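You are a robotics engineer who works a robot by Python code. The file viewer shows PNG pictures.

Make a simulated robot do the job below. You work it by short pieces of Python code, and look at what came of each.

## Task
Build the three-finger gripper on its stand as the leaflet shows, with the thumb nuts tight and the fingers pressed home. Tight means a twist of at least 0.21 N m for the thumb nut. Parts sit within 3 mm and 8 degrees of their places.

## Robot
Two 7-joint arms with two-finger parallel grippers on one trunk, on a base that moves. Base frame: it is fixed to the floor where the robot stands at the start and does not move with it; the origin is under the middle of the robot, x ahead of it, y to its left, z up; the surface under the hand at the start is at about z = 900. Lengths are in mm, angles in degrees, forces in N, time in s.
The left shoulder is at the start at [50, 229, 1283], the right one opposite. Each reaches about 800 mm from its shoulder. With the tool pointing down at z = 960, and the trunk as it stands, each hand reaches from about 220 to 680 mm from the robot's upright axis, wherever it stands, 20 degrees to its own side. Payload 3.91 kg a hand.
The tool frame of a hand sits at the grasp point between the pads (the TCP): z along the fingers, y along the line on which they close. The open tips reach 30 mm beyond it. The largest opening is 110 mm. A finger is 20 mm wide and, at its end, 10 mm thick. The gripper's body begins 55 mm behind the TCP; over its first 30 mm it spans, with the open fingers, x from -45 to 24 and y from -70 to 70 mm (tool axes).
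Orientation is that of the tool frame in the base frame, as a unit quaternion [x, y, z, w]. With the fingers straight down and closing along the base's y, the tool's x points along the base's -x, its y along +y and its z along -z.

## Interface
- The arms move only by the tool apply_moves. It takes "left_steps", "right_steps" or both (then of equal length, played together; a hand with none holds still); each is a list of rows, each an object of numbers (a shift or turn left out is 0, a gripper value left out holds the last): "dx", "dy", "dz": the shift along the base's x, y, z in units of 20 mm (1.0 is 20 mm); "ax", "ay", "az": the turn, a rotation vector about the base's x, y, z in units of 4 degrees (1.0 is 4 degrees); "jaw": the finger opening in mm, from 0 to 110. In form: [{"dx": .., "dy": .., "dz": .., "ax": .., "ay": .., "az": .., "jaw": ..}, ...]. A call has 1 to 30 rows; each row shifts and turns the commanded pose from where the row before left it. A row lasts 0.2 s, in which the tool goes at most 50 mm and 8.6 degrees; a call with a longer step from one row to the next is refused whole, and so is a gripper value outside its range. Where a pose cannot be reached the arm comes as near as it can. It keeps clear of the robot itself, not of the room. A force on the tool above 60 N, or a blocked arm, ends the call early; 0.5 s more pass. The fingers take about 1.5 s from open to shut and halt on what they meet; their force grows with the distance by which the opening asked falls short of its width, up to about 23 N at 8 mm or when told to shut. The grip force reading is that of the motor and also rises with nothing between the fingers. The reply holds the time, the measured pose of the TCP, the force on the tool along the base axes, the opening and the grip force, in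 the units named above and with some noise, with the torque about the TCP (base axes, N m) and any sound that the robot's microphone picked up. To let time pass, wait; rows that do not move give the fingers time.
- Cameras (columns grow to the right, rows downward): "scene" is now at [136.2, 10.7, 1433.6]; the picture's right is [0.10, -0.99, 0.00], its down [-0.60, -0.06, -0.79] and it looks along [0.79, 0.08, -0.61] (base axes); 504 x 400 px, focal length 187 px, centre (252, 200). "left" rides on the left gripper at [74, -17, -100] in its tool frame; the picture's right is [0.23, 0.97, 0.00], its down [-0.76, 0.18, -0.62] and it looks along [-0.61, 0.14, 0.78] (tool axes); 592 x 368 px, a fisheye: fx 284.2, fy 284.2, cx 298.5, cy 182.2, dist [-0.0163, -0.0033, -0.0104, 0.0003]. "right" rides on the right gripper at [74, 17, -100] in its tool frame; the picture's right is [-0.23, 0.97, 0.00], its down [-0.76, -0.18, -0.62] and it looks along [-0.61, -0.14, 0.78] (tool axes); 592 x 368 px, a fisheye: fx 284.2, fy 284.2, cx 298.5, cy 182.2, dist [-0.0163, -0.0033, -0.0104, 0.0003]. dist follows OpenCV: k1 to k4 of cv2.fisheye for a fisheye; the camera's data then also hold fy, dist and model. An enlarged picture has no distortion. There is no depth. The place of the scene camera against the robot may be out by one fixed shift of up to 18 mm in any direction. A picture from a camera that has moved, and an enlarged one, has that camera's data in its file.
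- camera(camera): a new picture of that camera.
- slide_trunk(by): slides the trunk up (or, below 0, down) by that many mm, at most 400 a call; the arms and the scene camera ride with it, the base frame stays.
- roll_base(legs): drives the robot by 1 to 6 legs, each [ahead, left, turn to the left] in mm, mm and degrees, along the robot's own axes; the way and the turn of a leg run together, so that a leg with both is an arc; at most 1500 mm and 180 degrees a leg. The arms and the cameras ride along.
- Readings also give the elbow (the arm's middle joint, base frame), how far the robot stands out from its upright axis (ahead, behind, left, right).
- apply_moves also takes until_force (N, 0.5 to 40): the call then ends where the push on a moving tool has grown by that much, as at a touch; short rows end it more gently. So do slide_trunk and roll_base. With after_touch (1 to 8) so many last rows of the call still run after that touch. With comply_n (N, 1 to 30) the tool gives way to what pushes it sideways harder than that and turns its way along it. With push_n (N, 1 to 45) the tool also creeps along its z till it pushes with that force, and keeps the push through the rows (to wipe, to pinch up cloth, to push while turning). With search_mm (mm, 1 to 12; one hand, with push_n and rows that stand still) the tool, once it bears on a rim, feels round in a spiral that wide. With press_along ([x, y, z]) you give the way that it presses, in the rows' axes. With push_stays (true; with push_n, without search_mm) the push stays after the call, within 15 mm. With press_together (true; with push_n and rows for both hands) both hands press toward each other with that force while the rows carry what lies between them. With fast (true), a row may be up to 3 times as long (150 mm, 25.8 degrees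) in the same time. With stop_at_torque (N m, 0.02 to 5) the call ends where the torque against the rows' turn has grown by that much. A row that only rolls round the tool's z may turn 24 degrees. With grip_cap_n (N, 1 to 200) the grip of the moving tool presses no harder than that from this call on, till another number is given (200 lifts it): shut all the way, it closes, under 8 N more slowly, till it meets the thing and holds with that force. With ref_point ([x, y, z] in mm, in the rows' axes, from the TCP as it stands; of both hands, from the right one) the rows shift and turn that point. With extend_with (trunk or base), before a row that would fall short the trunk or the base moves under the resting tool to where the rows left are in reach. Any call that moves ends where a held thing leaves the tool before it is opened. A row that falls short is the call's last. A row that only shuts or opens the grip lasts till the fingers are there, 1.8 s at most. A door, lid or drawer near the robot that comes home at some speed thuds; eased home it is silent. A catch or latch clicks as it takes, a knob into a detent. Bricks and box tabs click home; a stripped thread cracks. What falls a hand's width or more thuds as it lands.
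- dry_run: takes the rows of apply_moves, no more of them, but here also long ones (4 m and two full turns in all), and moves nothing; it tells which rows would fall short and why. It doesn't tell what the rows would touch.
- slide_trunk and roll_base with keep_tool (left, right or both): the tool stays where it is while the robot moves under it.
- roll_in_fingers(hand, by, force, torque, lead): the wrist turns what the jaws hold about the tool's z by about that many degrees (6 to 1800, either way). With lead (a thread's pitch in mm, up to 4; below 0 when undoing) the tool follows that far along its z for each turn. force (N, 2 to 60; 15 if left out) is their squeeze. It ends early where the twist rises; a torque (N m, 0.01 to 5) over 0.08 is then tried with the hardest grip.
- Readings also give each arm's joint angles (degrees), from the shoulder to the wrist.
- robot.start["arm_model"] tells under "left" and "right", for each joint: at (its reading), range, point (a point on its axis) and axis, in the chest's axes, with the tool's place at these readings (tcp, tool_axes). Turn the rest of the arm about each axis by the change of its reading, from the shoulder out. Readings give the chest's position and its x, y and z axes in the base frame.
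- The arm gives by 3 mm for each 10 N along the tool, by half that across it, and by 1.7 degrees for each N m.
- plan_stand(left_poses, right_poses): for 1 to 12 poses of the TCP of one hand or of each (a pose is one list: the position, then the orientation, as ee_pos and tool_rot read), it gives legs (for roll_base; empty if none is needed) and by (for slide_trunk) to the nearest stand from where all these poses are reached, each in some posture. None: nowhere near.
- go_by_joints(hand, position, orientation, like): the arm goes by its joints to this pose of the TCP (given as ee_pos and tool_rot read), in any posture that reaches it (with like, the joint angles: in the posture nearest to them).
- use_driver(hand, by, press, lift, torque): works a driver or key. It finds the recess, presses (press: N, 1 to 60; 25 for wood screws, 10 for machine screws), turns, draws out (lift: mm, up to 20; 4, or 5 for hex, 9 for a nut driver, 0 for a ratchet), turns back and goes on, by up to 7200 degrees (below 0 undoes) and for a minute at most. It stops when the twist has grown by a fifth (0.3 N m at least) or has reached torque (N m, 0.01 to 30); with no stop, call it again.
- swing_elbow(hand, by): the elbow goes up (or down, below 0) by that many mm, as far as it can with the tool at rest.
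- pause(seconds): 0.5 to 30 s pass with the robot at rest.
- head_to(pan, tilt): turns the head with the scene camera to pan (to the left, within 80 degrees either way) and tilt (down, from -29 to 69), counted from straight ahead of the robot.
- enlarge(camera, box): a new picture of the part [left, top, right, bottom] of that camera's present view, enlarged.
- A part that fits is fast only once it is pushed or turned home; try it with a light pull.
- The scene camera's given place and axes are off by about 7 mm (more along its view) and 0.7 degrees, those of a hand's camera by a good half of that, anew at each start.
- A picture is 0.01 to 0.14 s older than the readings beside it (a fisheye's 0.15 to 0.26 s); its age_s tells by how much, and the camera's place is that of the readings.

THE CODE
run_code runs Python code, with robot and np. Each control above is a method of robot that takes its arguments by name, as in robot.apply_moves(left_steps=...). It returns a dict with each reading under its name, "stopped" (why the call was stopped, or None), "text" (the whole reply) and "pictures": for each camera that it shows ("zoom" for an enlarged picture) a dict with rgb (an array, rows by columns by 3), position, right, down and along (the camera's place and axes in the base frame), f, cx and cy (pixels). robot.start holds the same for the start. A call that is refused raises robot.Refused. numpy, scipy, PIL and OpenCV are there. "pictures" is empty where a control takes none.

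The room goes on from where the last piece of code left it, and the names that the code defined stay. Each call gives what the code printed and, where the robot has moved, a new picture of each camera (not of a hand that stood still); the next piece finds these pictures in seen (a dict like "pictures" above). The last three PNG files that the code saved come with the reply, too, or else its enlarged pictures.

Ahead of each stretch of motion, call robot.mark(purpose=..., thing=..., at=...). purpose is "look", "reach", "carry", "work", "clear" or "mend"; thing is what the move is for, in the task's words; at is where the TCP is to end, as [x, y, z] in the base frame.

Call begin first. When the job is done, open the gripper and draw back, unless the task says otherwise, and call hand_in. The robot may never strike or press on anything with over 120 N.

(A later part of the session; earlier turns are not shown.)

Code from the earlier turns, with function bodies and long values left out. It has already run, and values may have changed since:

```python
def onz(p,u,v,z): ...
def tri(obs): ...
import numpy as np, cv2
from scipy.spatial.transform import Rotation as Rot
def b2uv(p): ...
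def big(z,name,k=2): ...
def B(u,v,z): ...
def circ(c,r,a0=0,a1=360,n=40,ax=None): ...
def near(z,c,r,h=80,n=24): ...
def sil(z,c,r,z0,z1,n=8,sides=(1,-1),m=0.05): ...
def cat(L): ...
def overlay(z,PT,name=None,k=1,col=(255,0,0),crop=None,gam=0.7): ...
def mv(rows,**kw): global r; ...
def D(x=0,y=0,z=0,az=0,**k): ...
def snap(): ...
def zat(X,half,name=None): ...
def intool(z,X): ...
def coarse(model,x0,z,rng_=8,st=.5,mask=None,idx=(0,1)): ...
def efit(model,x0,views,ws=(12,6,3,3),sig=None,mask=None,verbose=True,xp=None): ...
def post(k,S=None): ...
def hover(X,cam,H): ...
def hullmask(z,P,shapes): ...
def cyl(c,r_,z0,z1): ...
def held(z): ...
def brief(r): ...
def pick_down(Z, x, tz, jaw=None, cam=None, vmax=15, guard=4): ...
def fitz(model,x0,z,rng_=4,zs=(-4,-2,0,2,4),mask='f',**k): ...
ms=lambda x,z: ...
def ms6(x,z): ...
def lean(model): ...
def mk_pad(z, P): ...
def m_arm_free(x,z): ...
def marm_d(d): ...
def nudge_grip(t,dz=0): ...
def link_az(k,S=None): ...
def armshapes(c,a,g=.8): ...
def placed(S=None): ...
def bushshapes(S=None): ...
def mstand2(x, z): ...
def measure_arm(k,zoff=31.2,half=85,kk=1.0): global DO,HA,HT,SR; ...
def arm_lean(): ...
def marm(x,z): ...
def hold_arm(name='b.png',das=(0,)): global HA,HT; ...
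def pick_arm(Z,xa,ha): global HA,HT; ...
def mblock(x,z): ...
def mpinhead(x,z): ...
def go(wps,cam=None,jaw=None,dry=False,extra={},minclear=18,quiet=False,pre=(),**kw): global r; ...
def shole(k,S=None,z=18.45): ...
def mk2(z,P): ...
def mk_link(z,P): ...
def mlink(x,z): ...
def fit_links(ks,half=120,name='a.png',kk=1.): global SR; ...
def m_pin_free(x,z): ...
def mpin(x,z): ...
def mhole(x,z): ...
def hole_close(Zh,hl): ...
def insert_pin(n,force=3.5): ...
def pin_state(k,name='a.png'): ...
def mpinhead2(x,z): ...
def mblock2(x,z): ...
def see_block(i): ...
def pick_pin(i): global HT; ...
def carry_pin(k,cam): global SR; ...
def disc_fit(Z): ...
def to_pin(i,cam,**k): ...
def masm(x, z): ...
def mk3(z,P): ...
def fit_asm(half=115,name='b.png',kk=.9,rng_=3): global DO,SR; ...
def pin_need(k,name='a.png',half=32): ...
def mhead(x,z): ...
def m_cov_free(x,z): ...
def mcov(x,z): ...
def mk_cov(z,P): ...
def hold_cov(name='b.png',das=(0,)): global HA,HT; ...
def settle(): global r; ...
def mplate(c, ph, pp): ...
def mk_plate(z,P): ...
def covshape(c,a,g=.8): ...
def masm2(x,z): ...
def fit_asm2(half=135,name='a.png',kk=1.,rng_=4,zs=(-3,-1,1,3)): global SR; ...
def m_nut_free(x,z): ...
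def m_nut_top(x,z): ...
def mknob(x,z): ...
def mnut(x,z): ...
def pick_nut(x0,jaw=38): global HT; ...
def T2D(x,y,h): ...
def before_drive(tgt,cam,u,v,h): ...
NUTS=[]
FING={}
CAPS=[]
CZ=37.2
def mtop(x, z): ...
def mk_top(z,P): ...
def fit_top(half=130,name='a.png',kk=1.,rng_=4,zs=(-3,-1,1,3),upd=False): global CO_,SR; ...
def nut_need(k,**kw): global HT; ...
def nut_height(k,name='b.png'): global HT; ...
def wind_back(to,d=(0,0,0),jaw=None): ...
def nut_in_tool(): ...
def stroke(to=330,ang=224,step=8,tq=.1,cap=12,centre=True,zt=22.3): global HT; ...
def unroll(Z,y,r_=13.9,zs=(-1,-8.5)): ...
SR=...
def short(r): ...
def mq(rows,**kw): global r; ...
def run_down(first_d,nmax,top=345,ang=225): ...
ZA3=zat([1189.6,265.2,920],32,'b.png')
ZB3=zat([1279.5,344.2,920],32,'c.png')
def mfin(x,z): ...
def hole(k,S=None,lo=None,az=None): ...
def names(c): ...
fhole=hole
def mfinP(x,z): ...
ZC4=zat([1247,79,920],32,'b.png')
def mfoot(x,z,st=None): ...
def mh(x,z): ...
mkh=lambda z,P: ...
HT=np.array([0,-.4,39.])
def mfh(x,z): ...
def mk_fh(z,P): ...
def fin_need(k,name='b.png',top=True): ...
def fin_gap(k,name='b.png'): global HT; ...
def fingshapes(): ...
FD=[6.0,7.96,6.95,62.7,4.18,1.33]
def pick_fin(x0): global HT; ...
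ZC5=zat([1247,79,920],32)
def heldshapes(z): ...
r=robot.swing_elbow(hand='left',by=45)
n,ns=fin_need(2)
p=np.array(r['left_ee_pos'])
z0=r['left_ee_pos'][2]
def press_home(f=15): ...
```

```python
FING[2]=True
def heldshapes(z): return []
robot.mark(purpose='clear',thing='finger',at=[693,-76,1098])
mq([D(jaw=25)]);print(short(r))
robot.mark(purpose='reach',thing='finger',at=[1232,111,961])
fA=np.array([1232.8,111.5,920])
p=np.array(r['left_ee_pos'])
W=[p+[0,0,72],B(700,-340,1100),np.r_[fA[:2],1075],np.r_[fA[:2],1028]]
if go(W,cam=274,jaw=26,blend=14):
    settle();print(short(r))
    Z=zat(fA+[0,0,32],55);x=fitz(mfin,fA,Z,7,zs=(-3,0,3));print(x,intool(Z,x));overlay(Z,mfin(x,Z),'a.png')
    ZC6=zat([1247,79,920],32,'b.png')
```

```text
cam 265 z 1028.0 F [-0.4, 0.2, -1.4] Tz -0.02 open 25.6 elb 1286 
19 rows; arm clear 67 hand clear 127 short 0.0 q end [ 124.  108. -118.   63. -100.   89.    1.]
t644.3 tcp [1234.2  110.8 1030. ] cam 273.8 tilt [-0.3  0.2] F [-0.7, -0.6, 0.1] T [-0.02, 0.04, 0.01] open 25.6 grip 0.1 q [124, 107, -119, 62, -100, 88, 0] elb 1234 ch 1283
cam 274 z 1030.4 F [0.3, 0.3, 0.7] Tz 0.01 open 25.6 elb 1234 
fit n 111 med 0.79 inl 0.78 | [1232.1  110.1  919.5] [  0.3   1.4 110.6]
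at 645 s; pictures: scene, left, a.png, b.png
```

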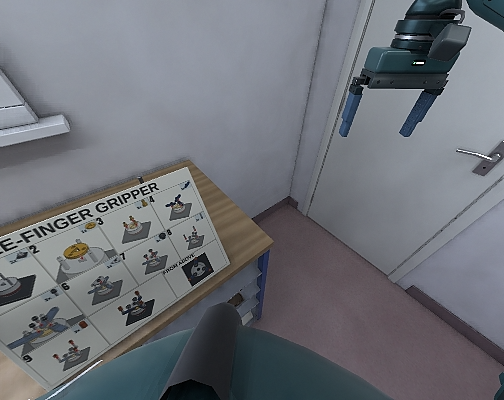

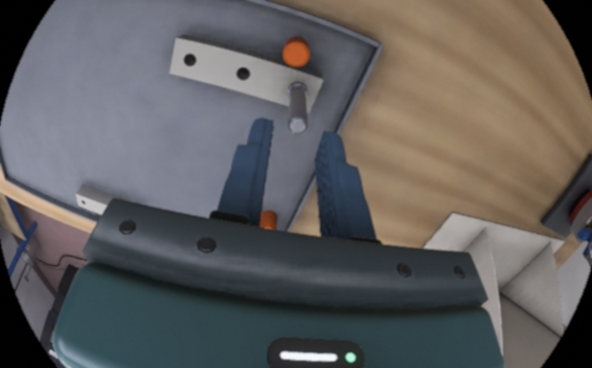

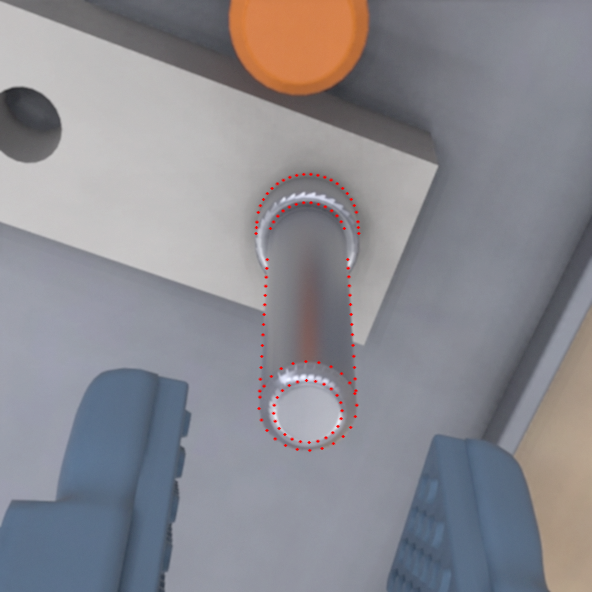

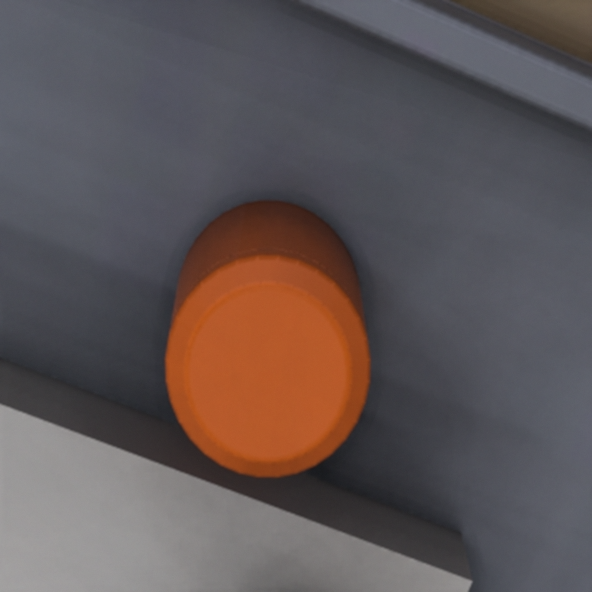

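```python
p=np.array(r['left_ee_pos']);print(b2uv(r['left_elbow'][:2]))
if go([p+[0,0,-72]],dry=True,minclear=30): print(pick_fin(x),short(r))
```

```text
[790.6  -7.8]
5 rows; arm clear 167 hand clear 189 short 0.0 q end [ 128.  105. -139.   58.  -91.   75.   -1.]
fit n 110 med 0.56 inl 0.75 | [1231.9  110.3  918.9] [ -0.    1.5 111.2]
t648.1 tcp [1233.2  111.   959.5] cam 273.8 tilt [-0.3  0.2] F [0.2, 0.0, 0.0] T [0.02, 0.0, -0.01] open 25.6 grip 0.1 q [126, 105, -138, 58, -90, 74, -1] elb 1230 ch 1282
fit n 115 med 0.58 inl 0.80 | [1231.2  110.2  919.3] [-0.7  0.9 39.6]
t649.5 tcp [1232.8  110.5  960.9] cam 273.8 tilt [-0.3  0.2] F [0.7, -0.4, -0.1] T [0.0, -0.02, 0.0] open 11.4 grip 22.7 q [126, 105, -138, 58, -91, 75, 0] elb 1230 ch 1282
fit n 56/116 med 0.81 inl 0.68 | [1233.   110.1  920.4    0.1    0.4] held [ 0.8 -0.2 40. ]
True cam 274 z 960.9 F [0.2, 0.4, 0.0] Tz 0.0 open 11.4 elb 1230
at 650 s; pictures: scene, left, a.png, b.png
```

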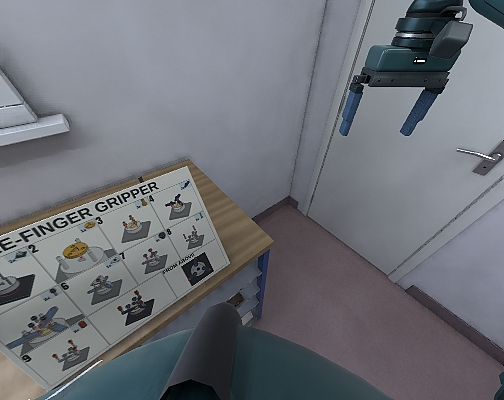

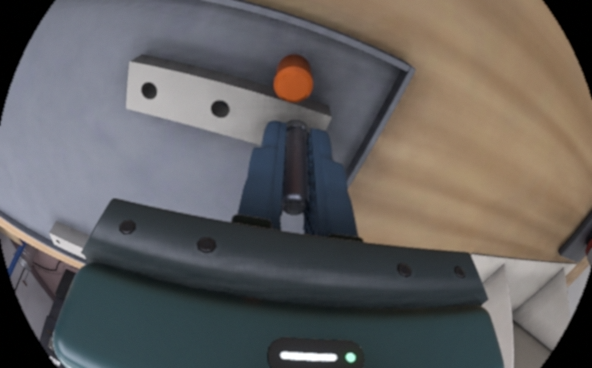

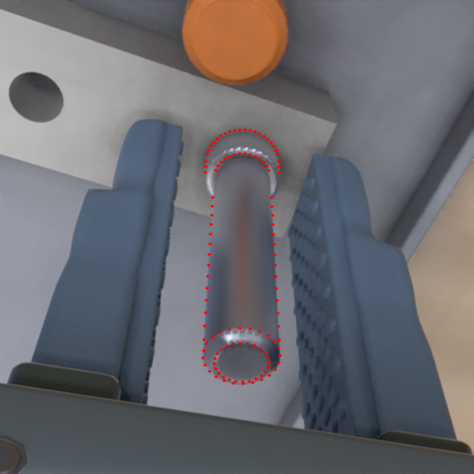

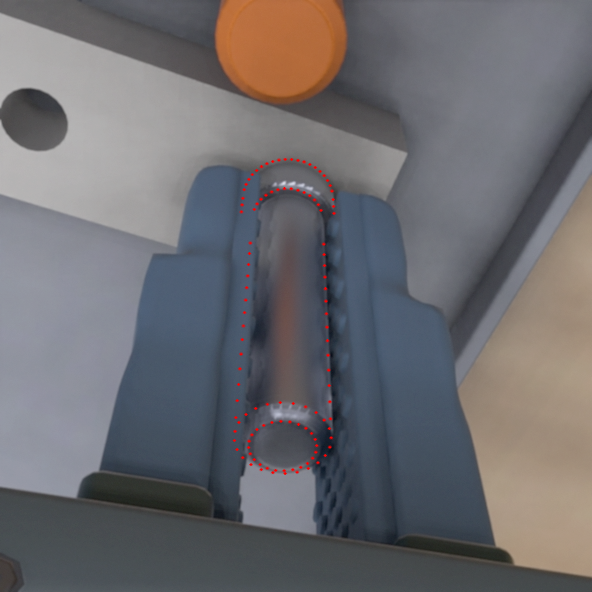

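```python
ZC7=zat([1247,79,920],40)
def heldshapes(z): return [cyl(held(z),5.3,-9.8,0),cyl(held(z),8.3,0,7.3),cyl(held(z),6.3,7,63)]
robot.mark(purpose='carry',thing='finger',at=[769,31,1030])
p=np.array(r['left_ee_pos']);H=hover(fhole(0)+[0,0,25],345,HT)
W=[np.r_[p[:2],1050],B(680,-325,1090),B(440,-305,1090),H+[0,0,22],H]
pre=[D(z=2),D(z=6),D(z=9)]
if go(W,cam=345,blend=25,pre=pre,turn=(.15,.85),minclear=28):
    settle();n,ns=fin_need(0)
```

```text
16 rows; arm clear 81 hand clear 42 short 0.0 q end [ 108.   58. -123.   89.  -80.   73.  141.]
t654.2 tcp [ 768.1   30.  1053. ] cam 345.1 tilt [-0.1 -0.2] F [0.7, -0.1, -0.1] T [0.04, -0.04, -0.03] open 11.4 grip 23.0 q [106, 59, -120, 90, -81, 74, 142] elb 1324 ch 1282
fit n 116 med 0.55 inl 0.81 | [698.1  -1.2 969.5  36.4] cover [-0.13, -0.11, 0.23] links [[0.9, 0.1, 16.4], [-0.7, 0.0, 138.0], [-0.4, 0.4, 254.4]]
fit n 62/76 med 0.92 inl 0.69 | fit n 20/20 med 0.09 inl 1.00 | hole vs model [0.45, 0.08, 0.0] stub in tool [ 0.7  0.1 40. ] need [0.57, 2.61, -25.63] by stub [0.73, 2.87, -25.63]
at 655 s; pictures: scene, left, a.png, b.png
```

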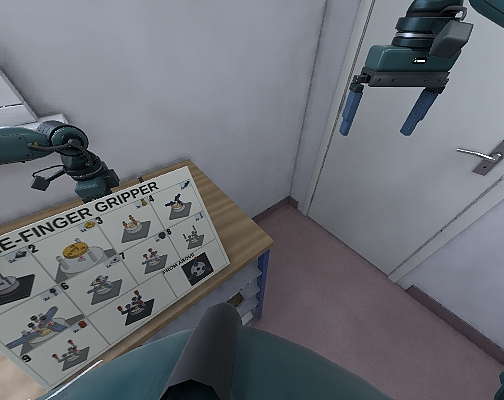

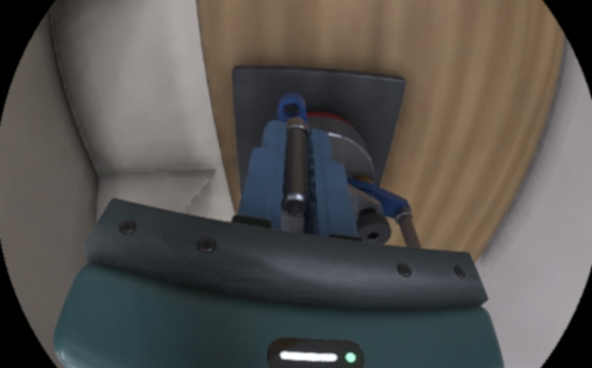

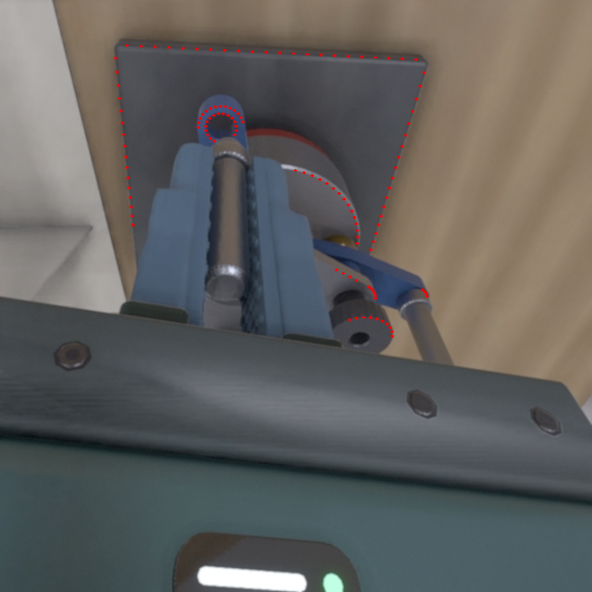

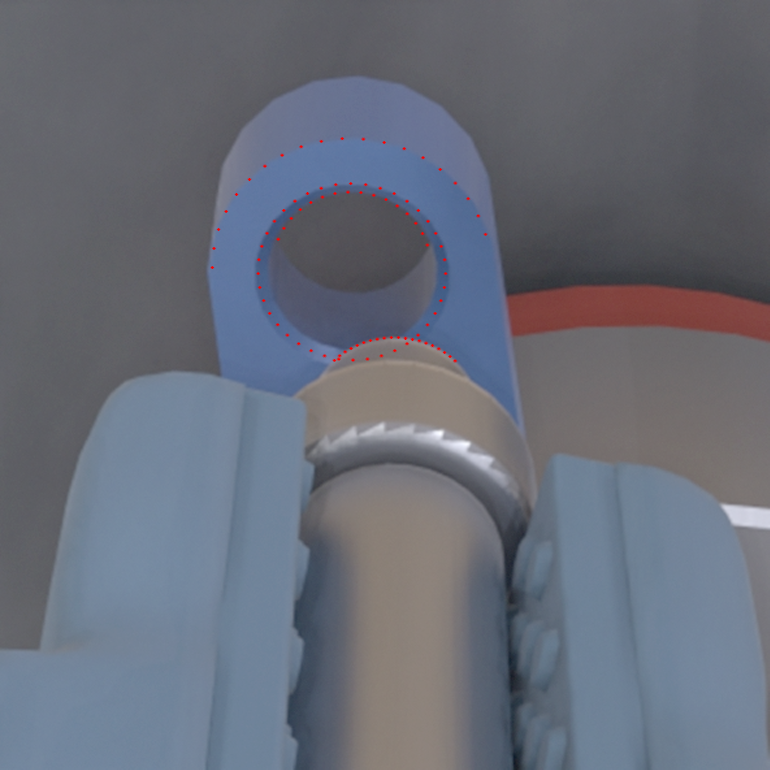

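```python
z0=r['left_ee_pos'][2]
mv([D(.5,1.9,-3),D(.3,1.0,-5),D(z=-4)]+[D(z=-2)]*8,until_force=7,comply_n=2);print(short(r),z0-r['left_ee_pos'][2])
Zh=zat(held(snap())+[0,0,-2],32,'b.png')
```

```text
t657.6 tcp [ 768.7   35.  1029.9] cam 345.1 tilt [-0.1 -0.1] F [0.6, -0.5, 0.4] T [0.1, 0.02, 0.0] open 11.4 grip 23.1 q [103, 59, -120, 90, -83, 71, 142] elb 1311 ch 1282
  >> ['heard: snap', 'stopped in row 11 (left hand): the force on the tool changed by as much as was asked']
cam 345 z 1029.9 F [0.6, -0.5, 0.4] Tz 0.0 open 11.4 elb 1311 STOP stopped in row 11 (left hand): the force on the tool changed 23.299999999999955
at 658 s; pictures: scene, left, b.png
```

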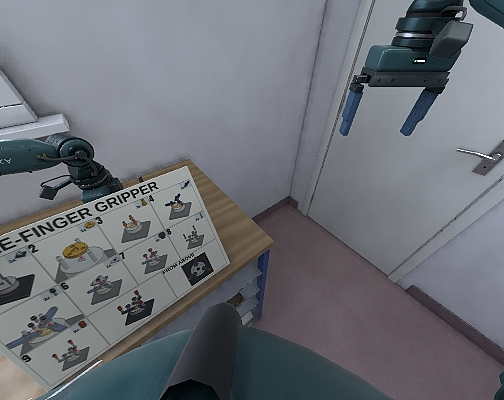

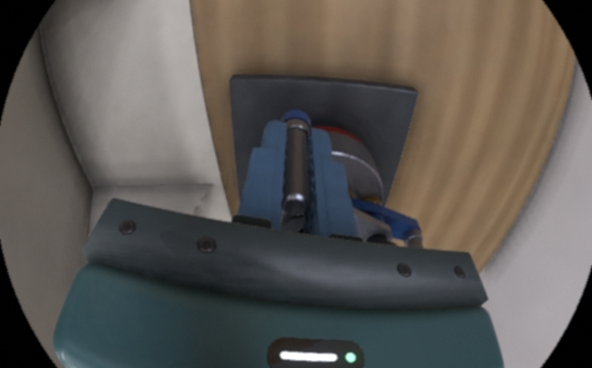

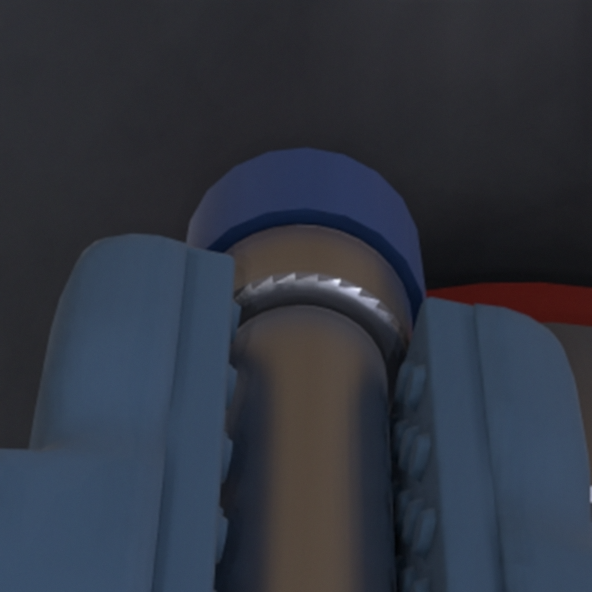

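```python
robot.mark(purpose='work',thing='finger',at=[769,35,1029])
press_home()
FING[0]=True
def mcapP(x,z):
    t=np.array(x[:3]);R_,H_,rt,ch=x[3:7];b=t[2]
    return cat([circ(t,rt,n=30),circ(t-[0,0,ch],R_,n=36),near(z,t-[0,0,H_],R_,h=70,n=16),sil(z,t,R_,b-H_+1,b-ch-2,n=6)])
obs=[(ZC4,286,386),(ZC6,268,372)]
print(tri(obs))
big(ZC7,'a.png',1);big(ZC5,'b.png',1)
```

```text
t659.0 tcp [ 768.9   35.  1029.6] cam 345.1 tilt [-0.5 -0.3] F [3.7, 1.3, 13.3] T [0.11, 0.13, 0.03] open 11.4 grip 23.4 q [103, 59, -120, 89, -83, 71, 142] elb 1312 ch 1281
t660.5 tcp [ 768.6   34.8 1029.9] cam 345.2 tilt [-0.  -0.1] F [1.2, 1.8, -3.1] T [0.13, 0.02, 0.0] open 11.4 grip 23.0 q [103, 59, -120, 89, -83, 72, 142] elb 1309 ch 1281
sank 0.3 under 13.3 ; pull -3.1 rose 0.3
(array([1248.2,   81.6,  933.5]), [0.1, 0.1])
at 661 s; pictures: scene, a.png, b.png
```

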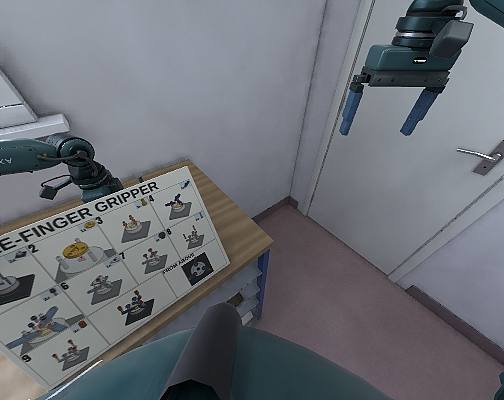

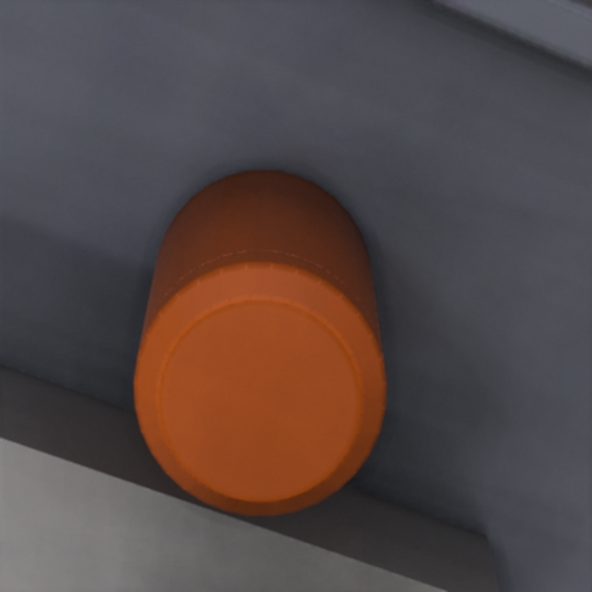

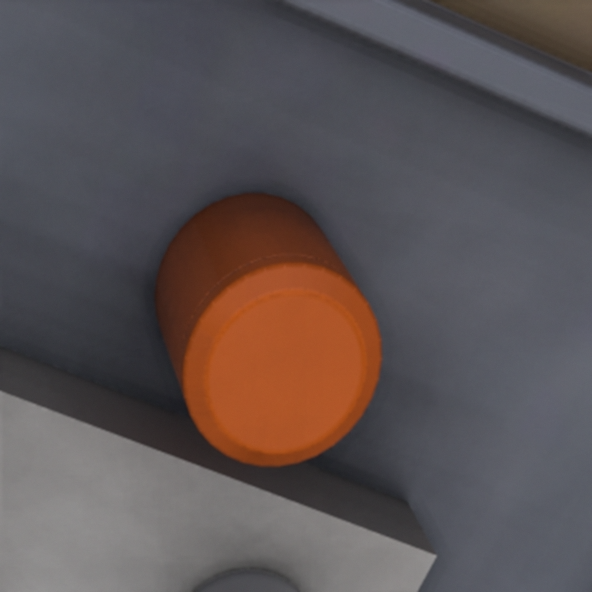

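```python
x0=np.r_[1248.2,81.6,933.5,9,28,7,2]
for n_,z_,px in [('a',ZC4,(286,386)),('b',ZC7,(260,401)),(None,ZC5,(285,373)),(None,ZC6,(268,372))]:
    x0[:3]=onz(z_,*px,932)
    y=efit(mcapP,x0,[z_],ws=(14,8,4,2),sig=[3,3,.01,1,4,1,1]);print(np.round(y,2).tolist())
    if n_: overlay(z_,mcapP(y,z_),n_+'.png')
for n_,z_,px in [('c',ZA3,(322,395)),(None,ZB3,(304,408))]:
    x0[:3]=onz(z_,*px,932)
    y=efit(mcapP,x0,[z_],ws=(14,8,4,2),sig=[3,3,.01,1,4,1,1]);print(np.round(y,2).tolist(),b2uv(y[:2]))
    if n_: overlay(z_,mcapP(y,z_),n_+'.png')
print(tri([(ZC4,286,386),(ZC6,268,372),(ZC7,260,401),(ZC5,285,373)]))
```

```text
fit n 92/94 med 0.29 inl 0.87 | [1247.07, 81.86, 932.0, 9.58, 29.96, 7.89, 2.98]
fit n 91/94 med 0.17 inl 0.98 | [1248.22, 82.64, 932.0, 9.63, 29.15, 7.61, 2.09]
fit n 92/94 med 0.26 inl 0.91 | [1247.12, 81.38, 932.0, 9.62, 29.43, 7.32, 2.14]
fit n 90/94 med 0.17 inl 0.93 | [1247.88, 82.47, 932.0, 9.61, 30.33, 7.3, 2.76]
fit n 92/94 med 0.40 inl 0.88 | [1186.35, 261.91, 932.0, 9.6, 29.39, 7.75, 1.87] [ 806.8 -148.6]
fit n 91/94 med 0.23 inl 0.91 | [1277.02, 342.62, 932.0, 9.61, 28.74, 7.54, 1.62] [911.5 -87.1]
(array([1248.4,   81.3,  934.4]), [0.3, 0.2, 0.4, 0.7])
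at 661 s; pictures: a.png, b.png, c.png
```

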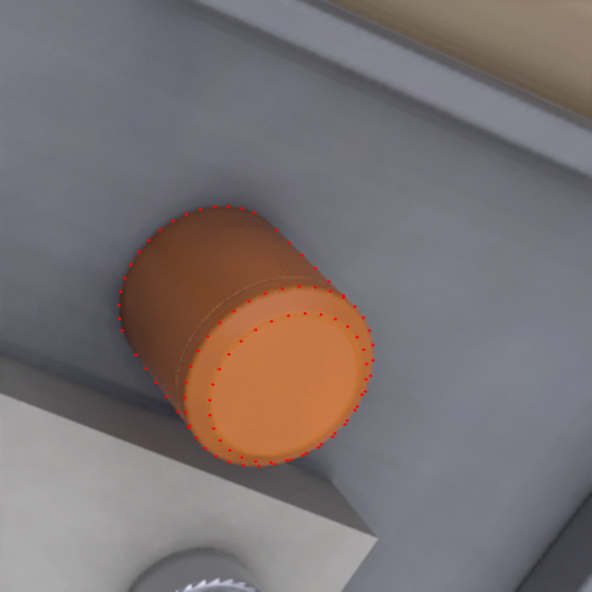

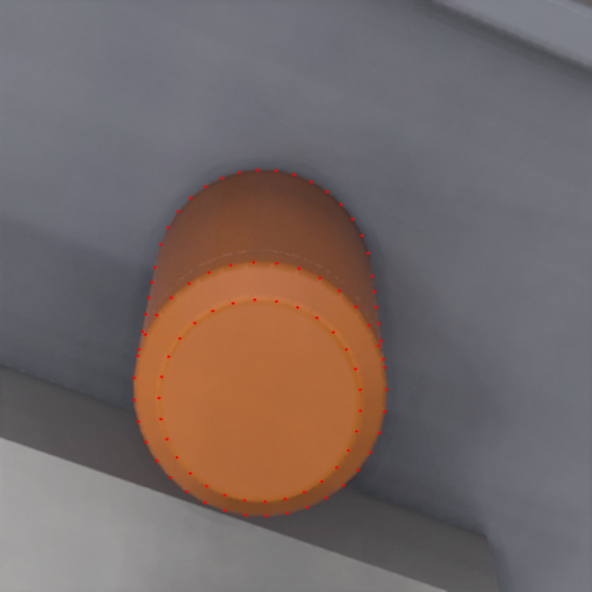

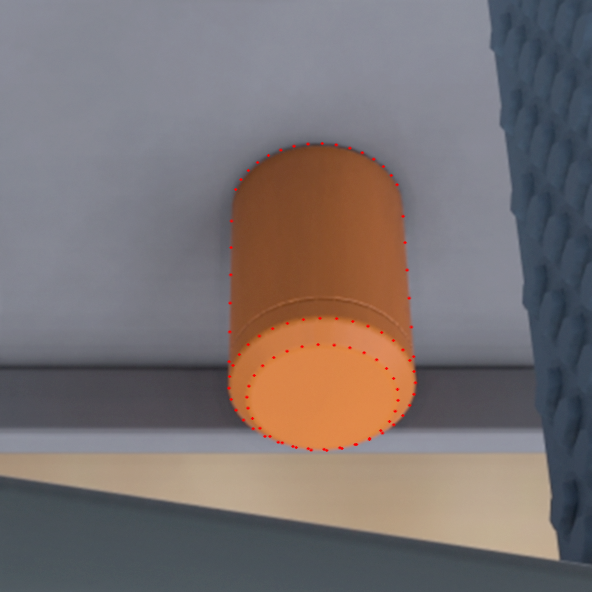

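```python
CD=[9.5,29.,7.5,2.0]
def mcap(x,z): return mcapP(np.r_[x[:3],CD],z)
def heldshapes(z): return []
cA=np.array([1188.3,262.2,934.]);cB=np.array([1277.9,342.,934.]);cC=np.array([1248.3,81.5,934.])
p=np.array(r['left_ee_pos'])
W=[p+[0,0,70],B(700,-305,1098),np.r_[cA[:2],1040],np.r_[cA[:2],990]]
rows=go(W+[np.r_[cA[:2],948]],cam=352,jaw=32,blend=14,dry=True,minclear=28)
if rows:
    robot.mark(purpose='clear',thing='finger',at=[769,35,1100])
    mq([D(jaw=25)]);print(short(r))
    robot.mark(purpose='reach',thing='cap',at=[1188,262,949])
    go(W,cam=352,jaw=32,blend=14,jawat=(.2,.8),turn=(.2,.9));settle()
    Z=zat(cA-[0,0,12],42);x=fitz(mcap,cA,Z,7,zs=(-3,0,3));print(x,intool(Z,x));overlay(Z,mcap(x,Z),'a.png')
```

```text
20 rows; arm clear 69 hand clear 37 short 0.0 q end [ 120.  140. -117.   98. -113.   87.   85.]
cam 345 z 1031.2 F [0.1, 0.7, 0.5] Tz 0.05 open 25.5 elb 1311 
19 rows; arm clear 70 hand clear 39 short 0.0 q end [ 117.  139. -110.  101. -110.   93.   86.]
t665.5 tcp [1190.9  261.1  989.3] cam 351.9 tilt [-0.2 -0.1] F [-0.7, 0.9, 0.4] T [0.0, 0.05, -0.04] open 32.5 grip 0.1 q [110, 137, -110, 100, -105, 87, 87] elb 1204 ch 1282
fit n 88 med 0.30 inl 0.89 | [1188.8  261.6  933.6] [-0.5 -2.3 55.6]
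at 666 s; pictures: scene, left, a.png
```

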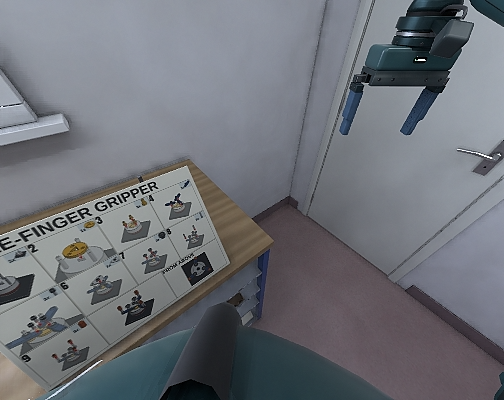

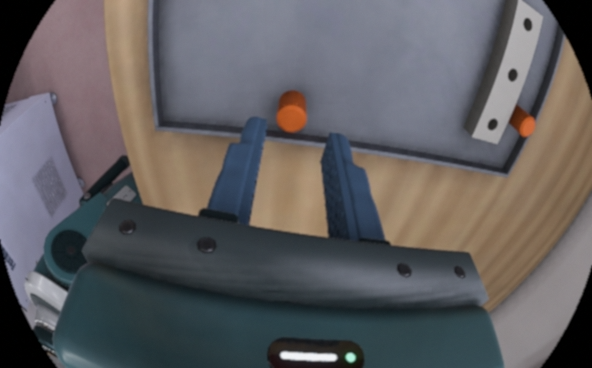

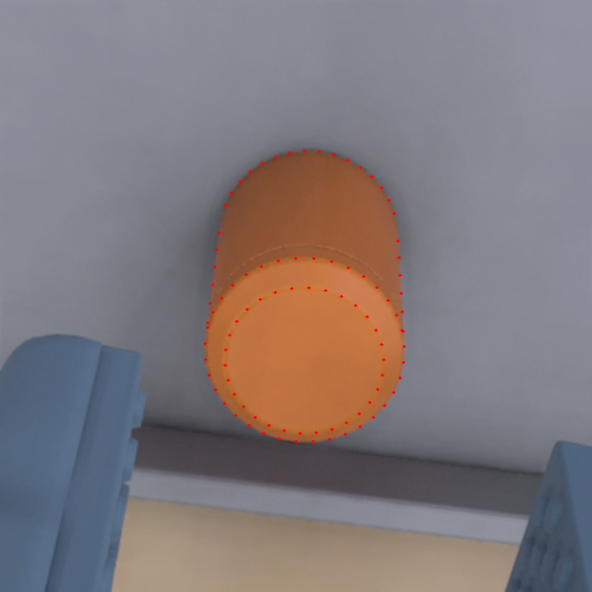

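```python
def pick_cap(x0,tz=12.5):
    global HT
    Z=zat(x0-[0,0,12],42);x=fitz(mcap,x0,Z,7,zs=(-3,0,3));print(x,intool(Z,x))
    if efit.q[2]<.7: overlay(Z,mcap(x,Z),'a.png');return False
    pick_down(Z,x,tz,jaw=32);settle()
    if r['stopped']: return False
    Z=zat(x-[0,0,12],55);x=fitz(mcap,x,Z,4,zs=(-2,0,2));t=intool(Z,x);print(t);overlay(Z,mcap(x,Z),'a.png',k=.6)
    if efit.q[2]<.7 or np.hypot(*t[:2])>4 or abs(t[2]-tz)>4: return False
    nudge_grip(t,0);settle()
    Z=zat(x-[0,0,12],55)
    y=efit(lean(mcap),np.r_[Z['tcp']+Z['R']@[0,0,t[2]],0,0],[Z],ws=(14,8,5,3,2,2),sig=[3,3,1,2,2],mask=mk_pad);HT=intool(Z,y[:3]);print(y,'held',HT)
    overlay(Z,lean(mcap)(y,Z),'b.png',k=1);return 17<r['left_opening']<20.5
print(pick_cap(x),short(r))
```

```text
fit n 88 med 0.34 inl 0.91 | [1188.7  261.7  933.5] [-0.5 -2.3 55.7]
t668.4 tcp [1186.7  264.   948.8] cam 351.9 tilt [-0.2 -0. ] F [-0.2, 0.3, 0.4] T [0.03, 0.01, 0.0] open 32.5 grip 0.1 q [109, 136, -118, 98, -105, 78, 88] elb 1206 ch 1282
fit n 94 med 0.42 inl 0.90 | [ 2.5  0.1 14.1]
t669.7 tcp [1190.2  264.4  947.5] cam 351.8 tilt [-0.2 -0.1] F [0.7, 0.9, -0.5] T [-0.02, -0.01, 0.02] open 17.9 grip 22.9 q [109, 136, -118, 97, -105, 78, 87] elb 1206 ch 1282
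fit n 63/94 med 0.25 inl 0.87 | [1186.8  263.   933.3    0.3   -0.7] held [-0.9  0.2 13.9]
True cam 352 z 947.5 F [0.2, 0.3, 0.2] Tz 0.03 open 17.9 elb 1206
at 670 s; pictures: scene, left, a.png, b.png
```

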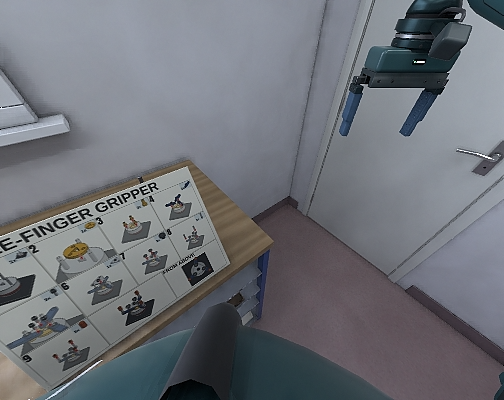

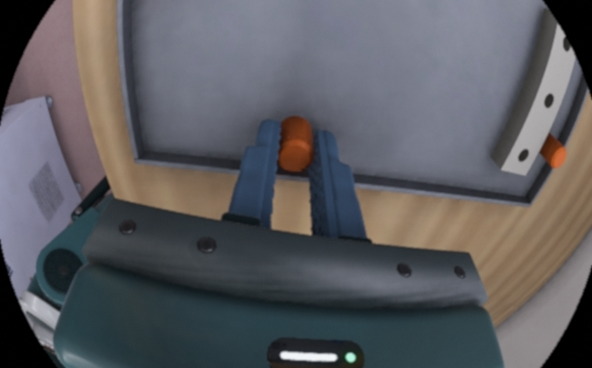

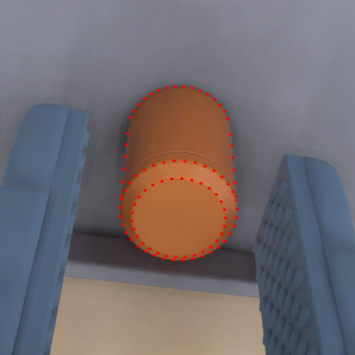

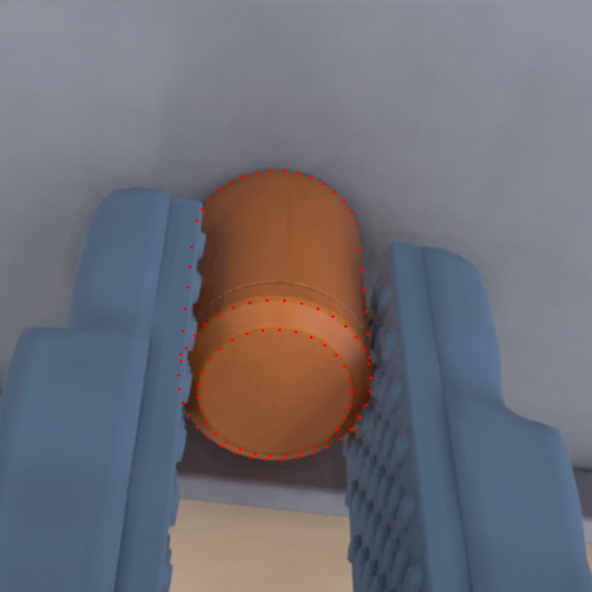

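```python
def heldshapes(z): return [cyl(held(z),9.9,-29.3,0)]
def fingshapes(): return [s for k in FING for s in (cyl(fhole(k),8.5,0,7.5),cyl(fhole(k),6.5,0,63))]+[cyl(fhole(k),10,38,70) for k in CAPS]
def mk_fin(z,P): return mk_pad(z,P)&hullmask(z,P,heldshapes(z))&((P[:,2]>SR[2]+58)|hullmask(z,P,[cyl(post(k,SR),15,CZ+12,CZ+22.3) for k in NUTS]))
def cap_need(k,half=140):
    global HT
    Z,x=fit_top(half=half);f0=fhole(k)
    Zh=zat(held(Z)+[0,0,-38],52);f0=f0+Zh['tcp']-Z['tcp']
    c=efit(lean(mcap),np.r_[held(Zh),0,0],[Zh],ws=(6,4,3,2,2),sig=[3,3,.3,2,2],mask=mk_pad);HT=intool(Zh,c[:3])
    foot=c[:3]+Rot.from_rotvec(np.radians([c[3],c[4],0])).as_matrix()@[0,0,-CD[1]]
    f=coarse(mfin,f0,Zh,3,mask=mk_fin)
    f=efit(lean(mfin),np.r_[f,0,0],[Zh],ws=(6,4,3,2,2),sig=[3,3,.3,.7,.7],mask=mk_fin)
    top=f[:3]+Rot.from_rotvec(np.radians([f[3],f[4],0])).as_matrix()@[0,0,FD[3]]
    n=top-foot;print('\nheld',HT,'lean',c[3:],'finger vs model',np.round(f[:3]-f0,2).tolist(),'lean',f[3:],'need',np.round(n,2).tolist())
    P=lean(mfin)(f,Zh)[0];overlay(Zh,np.vstack([P[mk_fin(Zh,P)],lean(mcap)(c,Zh)[0]]),'b.png',k=1.4,gam=.6);return n
robot.mark(purpose='carry',thing='cap',at=[769,31,1071])
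p=np.array(r['left_ee_pos']);H=hover(fhole(0)+[0,0,62.7+29+20],345,HT);print(H)
W=[np.r_[p[:2],1010],B(700,-305,1100),B(440,-303,1126),H+[0,0,12],H]
if go(W,cam=345,blend=25,minclear=28):
    settle();n=cap_need(0)
```

```text
[ 768.4   32.2 1113.5]
18 rows; arm clear 92 hand clear 40 short 0.0 q end [ 104.   61. -105.   90.  -83.   87.  141.]
t674.2 tcp [ 769.5   31.5 1112.7] cam 345.1 tilt [-0.2 -0.6] F [0.5, 0.7, -0.2] T [0.0, 0.0, 0.03] open 17.9 grip 23.3 q [102, 62, -103, 90, -85, 87, 142] elb 1312 ch 1283
fit n 156 med 0.62 inl 0.87 | [703.5   0.8 971.3  36.3] cover [-0.19, 0.04, 0.08] links [[0.8, 0.0, 16.0], [-0.7, -0.0, 138.0], [-0.4, 0.4, 254.0]]
fit n 64/94 med 0.22 inl 0.75 | fit n 93/116 med 0.29 inl 0.78 | 
held [-0.5  0.1 13.7] lean [-0.3 -0.3] finger vs model [-1.83, -0.58, 0.06] lean [-0.   0.1] need [1.47, 1.23, -16.65]
at 675 s; pictures: scene, left, a.png, b.png
```

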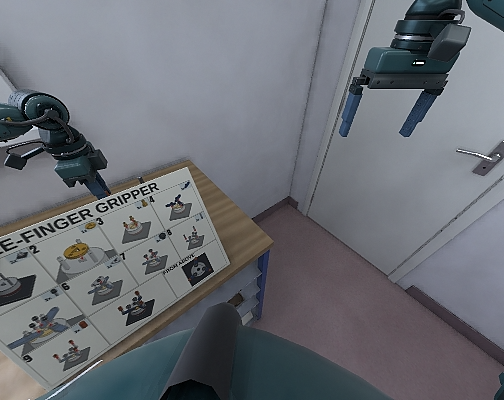

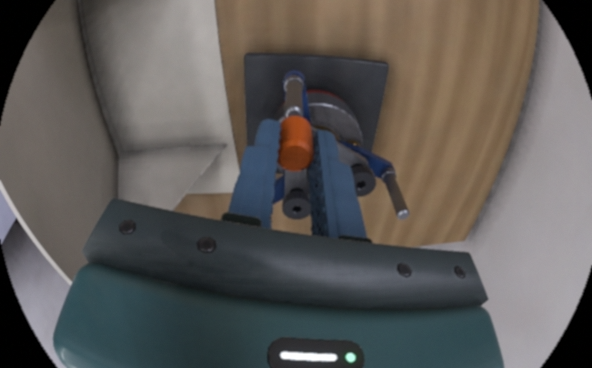

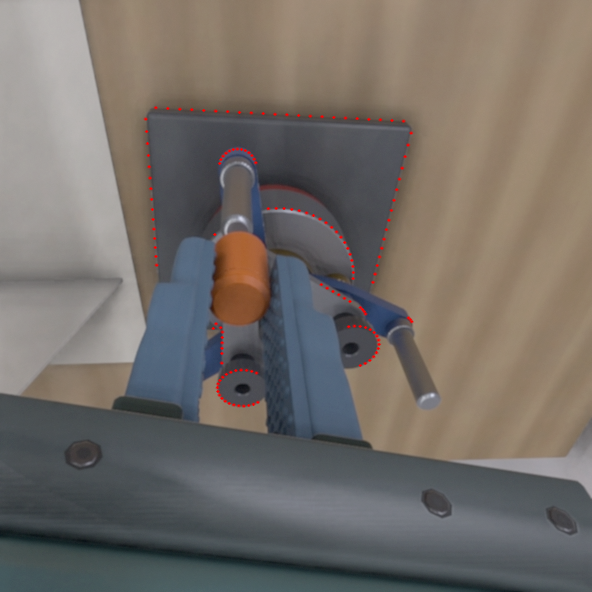

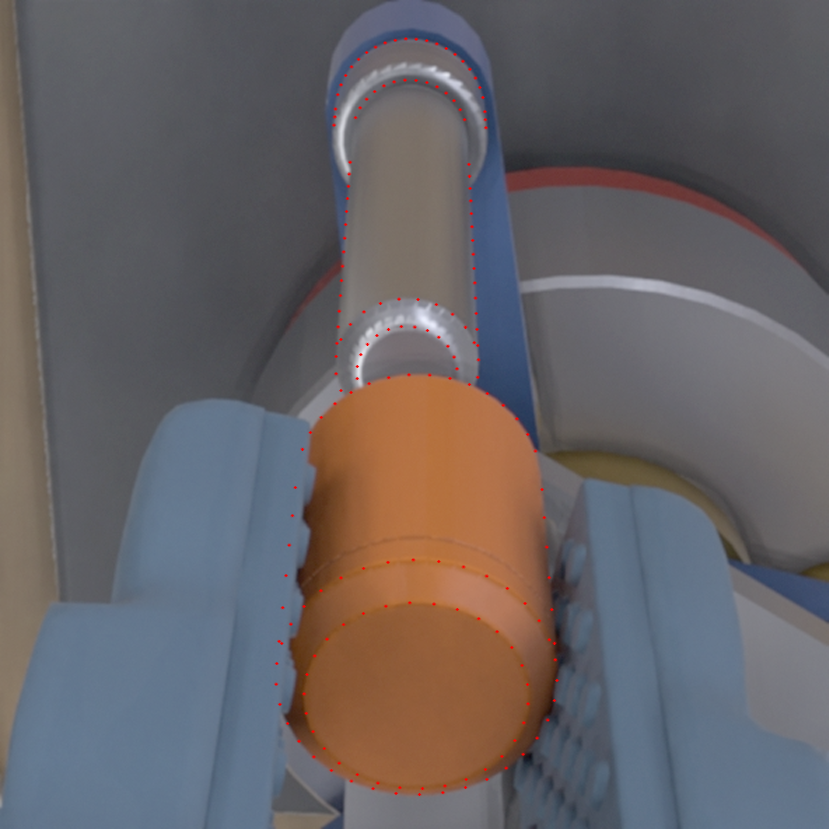

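```python
def cap_need(k,name='b.png'):
    global HT
    Zh=zat(held(snap())+[0,0,-38],56);f0=fhole(k)
    c=efit(lean(mcap),np.r_[held(Zh),0,0],[Zh],ws=(6,4,3,2,2),sig=[3,3,1,2,2],mask=mk_pad);HT=intool(Zh,c[:3])
    foot=c[:3]+Rot.from_rotvec(np.radians([c[3],c[4],0])).as_matrix()@[0,0,-CD[1]]
    f=fitz(mfin,f0,Zh,5,zs=(-4,-2,0,2,4),mask=mk_fin)
    n=f+[0,0,FD[3]]-foot;print('\nheld',HT,'lean',c[3:],'finger',f,'need',np.round(n,2).tolist())
    P=mfin(f,Zh)[0];overlay(Zh,np.vstack([P[mk_fin(Zh,P)],lean(mcap)(c,Zh)[0]]),name,k=1.4,gam=.6);return n
print(SR,fhole(0))
n=cap_need(0)
```

```text
[703.5   0.8 971.3  36.3] [773.   33.9 989.8]
fit n 62/94 med 0.22 inl 0.79 | fit n 93 med 0.41 inl 0.75 | 
held [-0.4  0.1 13.6] lean [-0.2 -0.3] finger [771.1  33.4 989.5] need [1.2, 1.19, -17.12]
at 675 s; pictures: b.png
```

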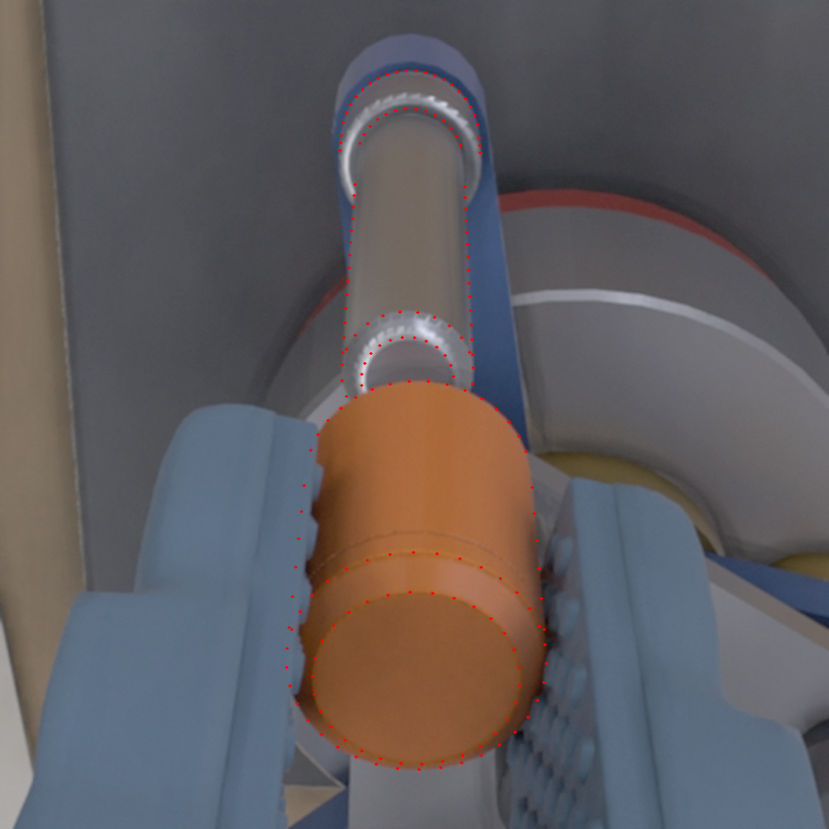

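```python
def lower_cap(n,depth=27,force=7):
    z0=r['left_ee_pos'][2];g=-n[2]-3
    rows=[D(n[0]*.65,n[1]*.65,-g*.25),D(n[0]*.35,n[1]*.35,-g*.4),D(z=-g*.35)]+[D(z=-2)]*4+[D(z=-3.5)]*4+[D(z=-2)]*int(round((depth-19)/2))
    mv(rows,until_force=force,comply_n=2);print(short(r),'went',round(z0-r['left_ee_pos'][2],1),'onto finger',round(z0-r['left_ee_pos'][2]+n[2],1))
lower_cap(np.array([.8,1.2,-17.1]))
settle();Zh=zat(held(snap())+[0,0,-30],56,'b.png')
```

```text
t678.0 tcp [ 770.1   32.8 1069.2] cam 345.1 tilt [-0.  -0.1] F [0.9, -0.7, 3.1] T [-0.02, 0.0, 0.03] open 17.9 grip 23.1 q [97, 62, -104, 90, -87, 82, 142] elb 1300 ch 1283
cam 345 z 1069.2 F [0.9, -0.7, 3.1] Tz 0.03 open 17.9 elb 1300  went 43.6 onto finger 26.5
at 679 s; pictures: scene, left, b.png
```

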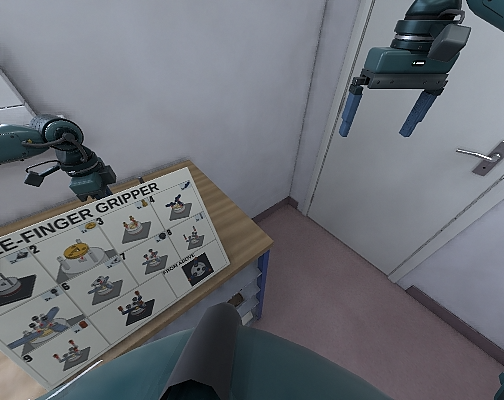

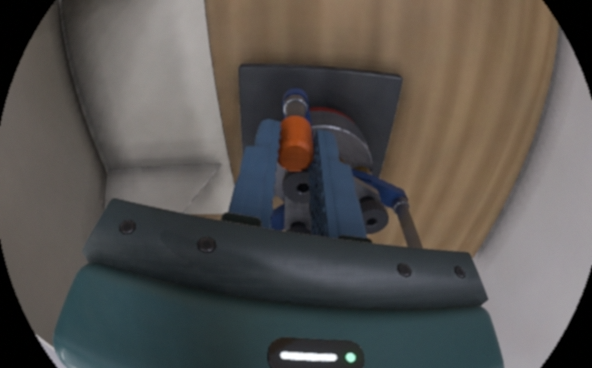

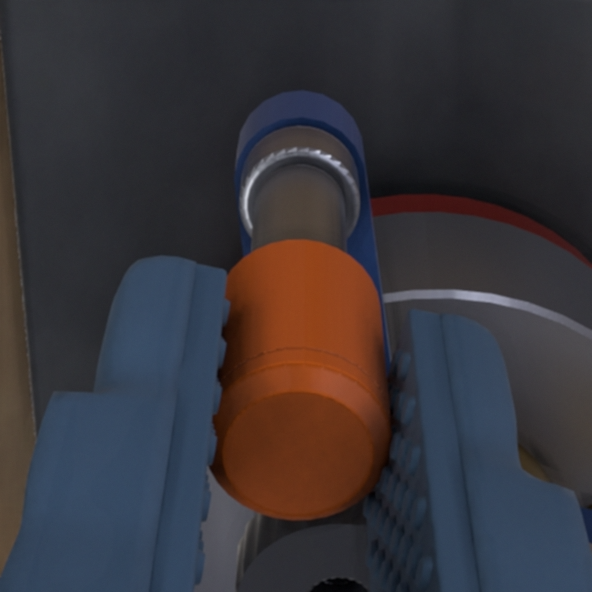

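```python
robot.mark(purpose='work',thing='cap',at=[770,33,1069])
z0=r['left_ee_pos'][2]
mv([D()]*6,push_n=15);print(z0-r['left_ee_pos'][2]);print(r['text'][-300:])
Zh=zat(held(snap())+[0,0,-30],56)
c=efit(lean(mcap),np.r_[held(Zh),0,0],[Zh],ws=(6,4,3,2,2),sig=[3,3,2,2,2],mask=mk_pad);print(intool(Zh,c[:3]))
f=fitz(mfin,np.r_[c[:2],c[2]-67],Zh,3,zs=(-4,-2,0,2,4),mask=mk_fin);print(c[:3]-f)
P=mfin(f,Zh)[0];overlay(Zh,np.vstack([P[mk_fin(Zh,P)],lean(mcap)(c,Zh)[0]]),'b.png',k=1.2,gam=.6);
```

```text
t680.0 tcp [ 770.2   32.9 1068.8] cam 345.1 tilt [-0.  -0.3] F [3.2, 1.9, 15.3] T [0.0, -0.01, -0.02] open 17.9 grip 23.1 q [97, 62, -104, 90, -87, 82, 142] elb 1297 ch 1284
0.40000000000009095
310.0, -30.0]
trunk travel left (down, up): [-501.0, 2.0]
robot x, y, heading: [666.6, 636.3, -117.7]
stands out: [547.0, 295.0, 556.0, 502.0]
chest position: [667.6, 636.7, 1284.5]
chest axes: [[-0.4634, -0.8861, 0.0015], [0.8861, -0.4634, 0.0006], [0.0001, 0.0016, 1.0]]
head pan, tilt: [0.0, 43.9]
fit n 64/94 med 0.22 inl 0.84 | [-0.1  0.1 12.9]
fit n 44 med 0.16 inl 0.80 | [-0.4 -0.2 65.7]
at 680 s; pictures: scene, b.png
```

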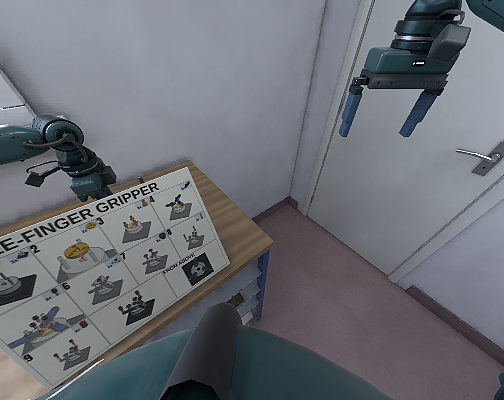

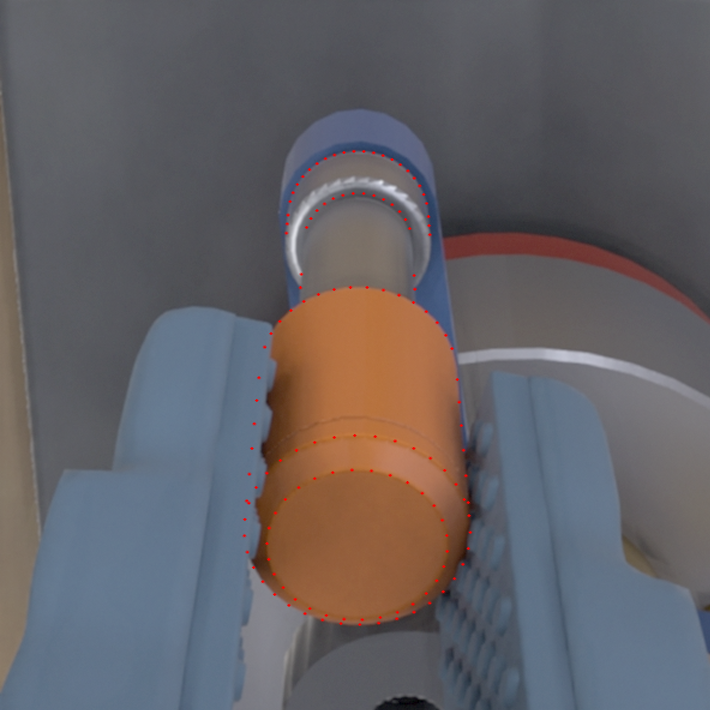

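```python
z1=r['left_ee_pos'][2]
mv([D(z=2)]*4+[D(z=1.5)]+[D()]*2);print(r['left_ee_pos'][2]-z1)
```

```text
t682.1 tcp [ 770.4   33.8 1071.8] cam 345.1 tilt [0.  0.1] F [-1.7, 0.3, 0.3] T [-0.01, 0.01, 0.05] open 17.9 grip 23.2 q [97, 62, -104, 90, -87, 82, 142] elb 1300 ch 1283
  >> ['heard: pop']
3.0
at 682 s; pictures: scene
```

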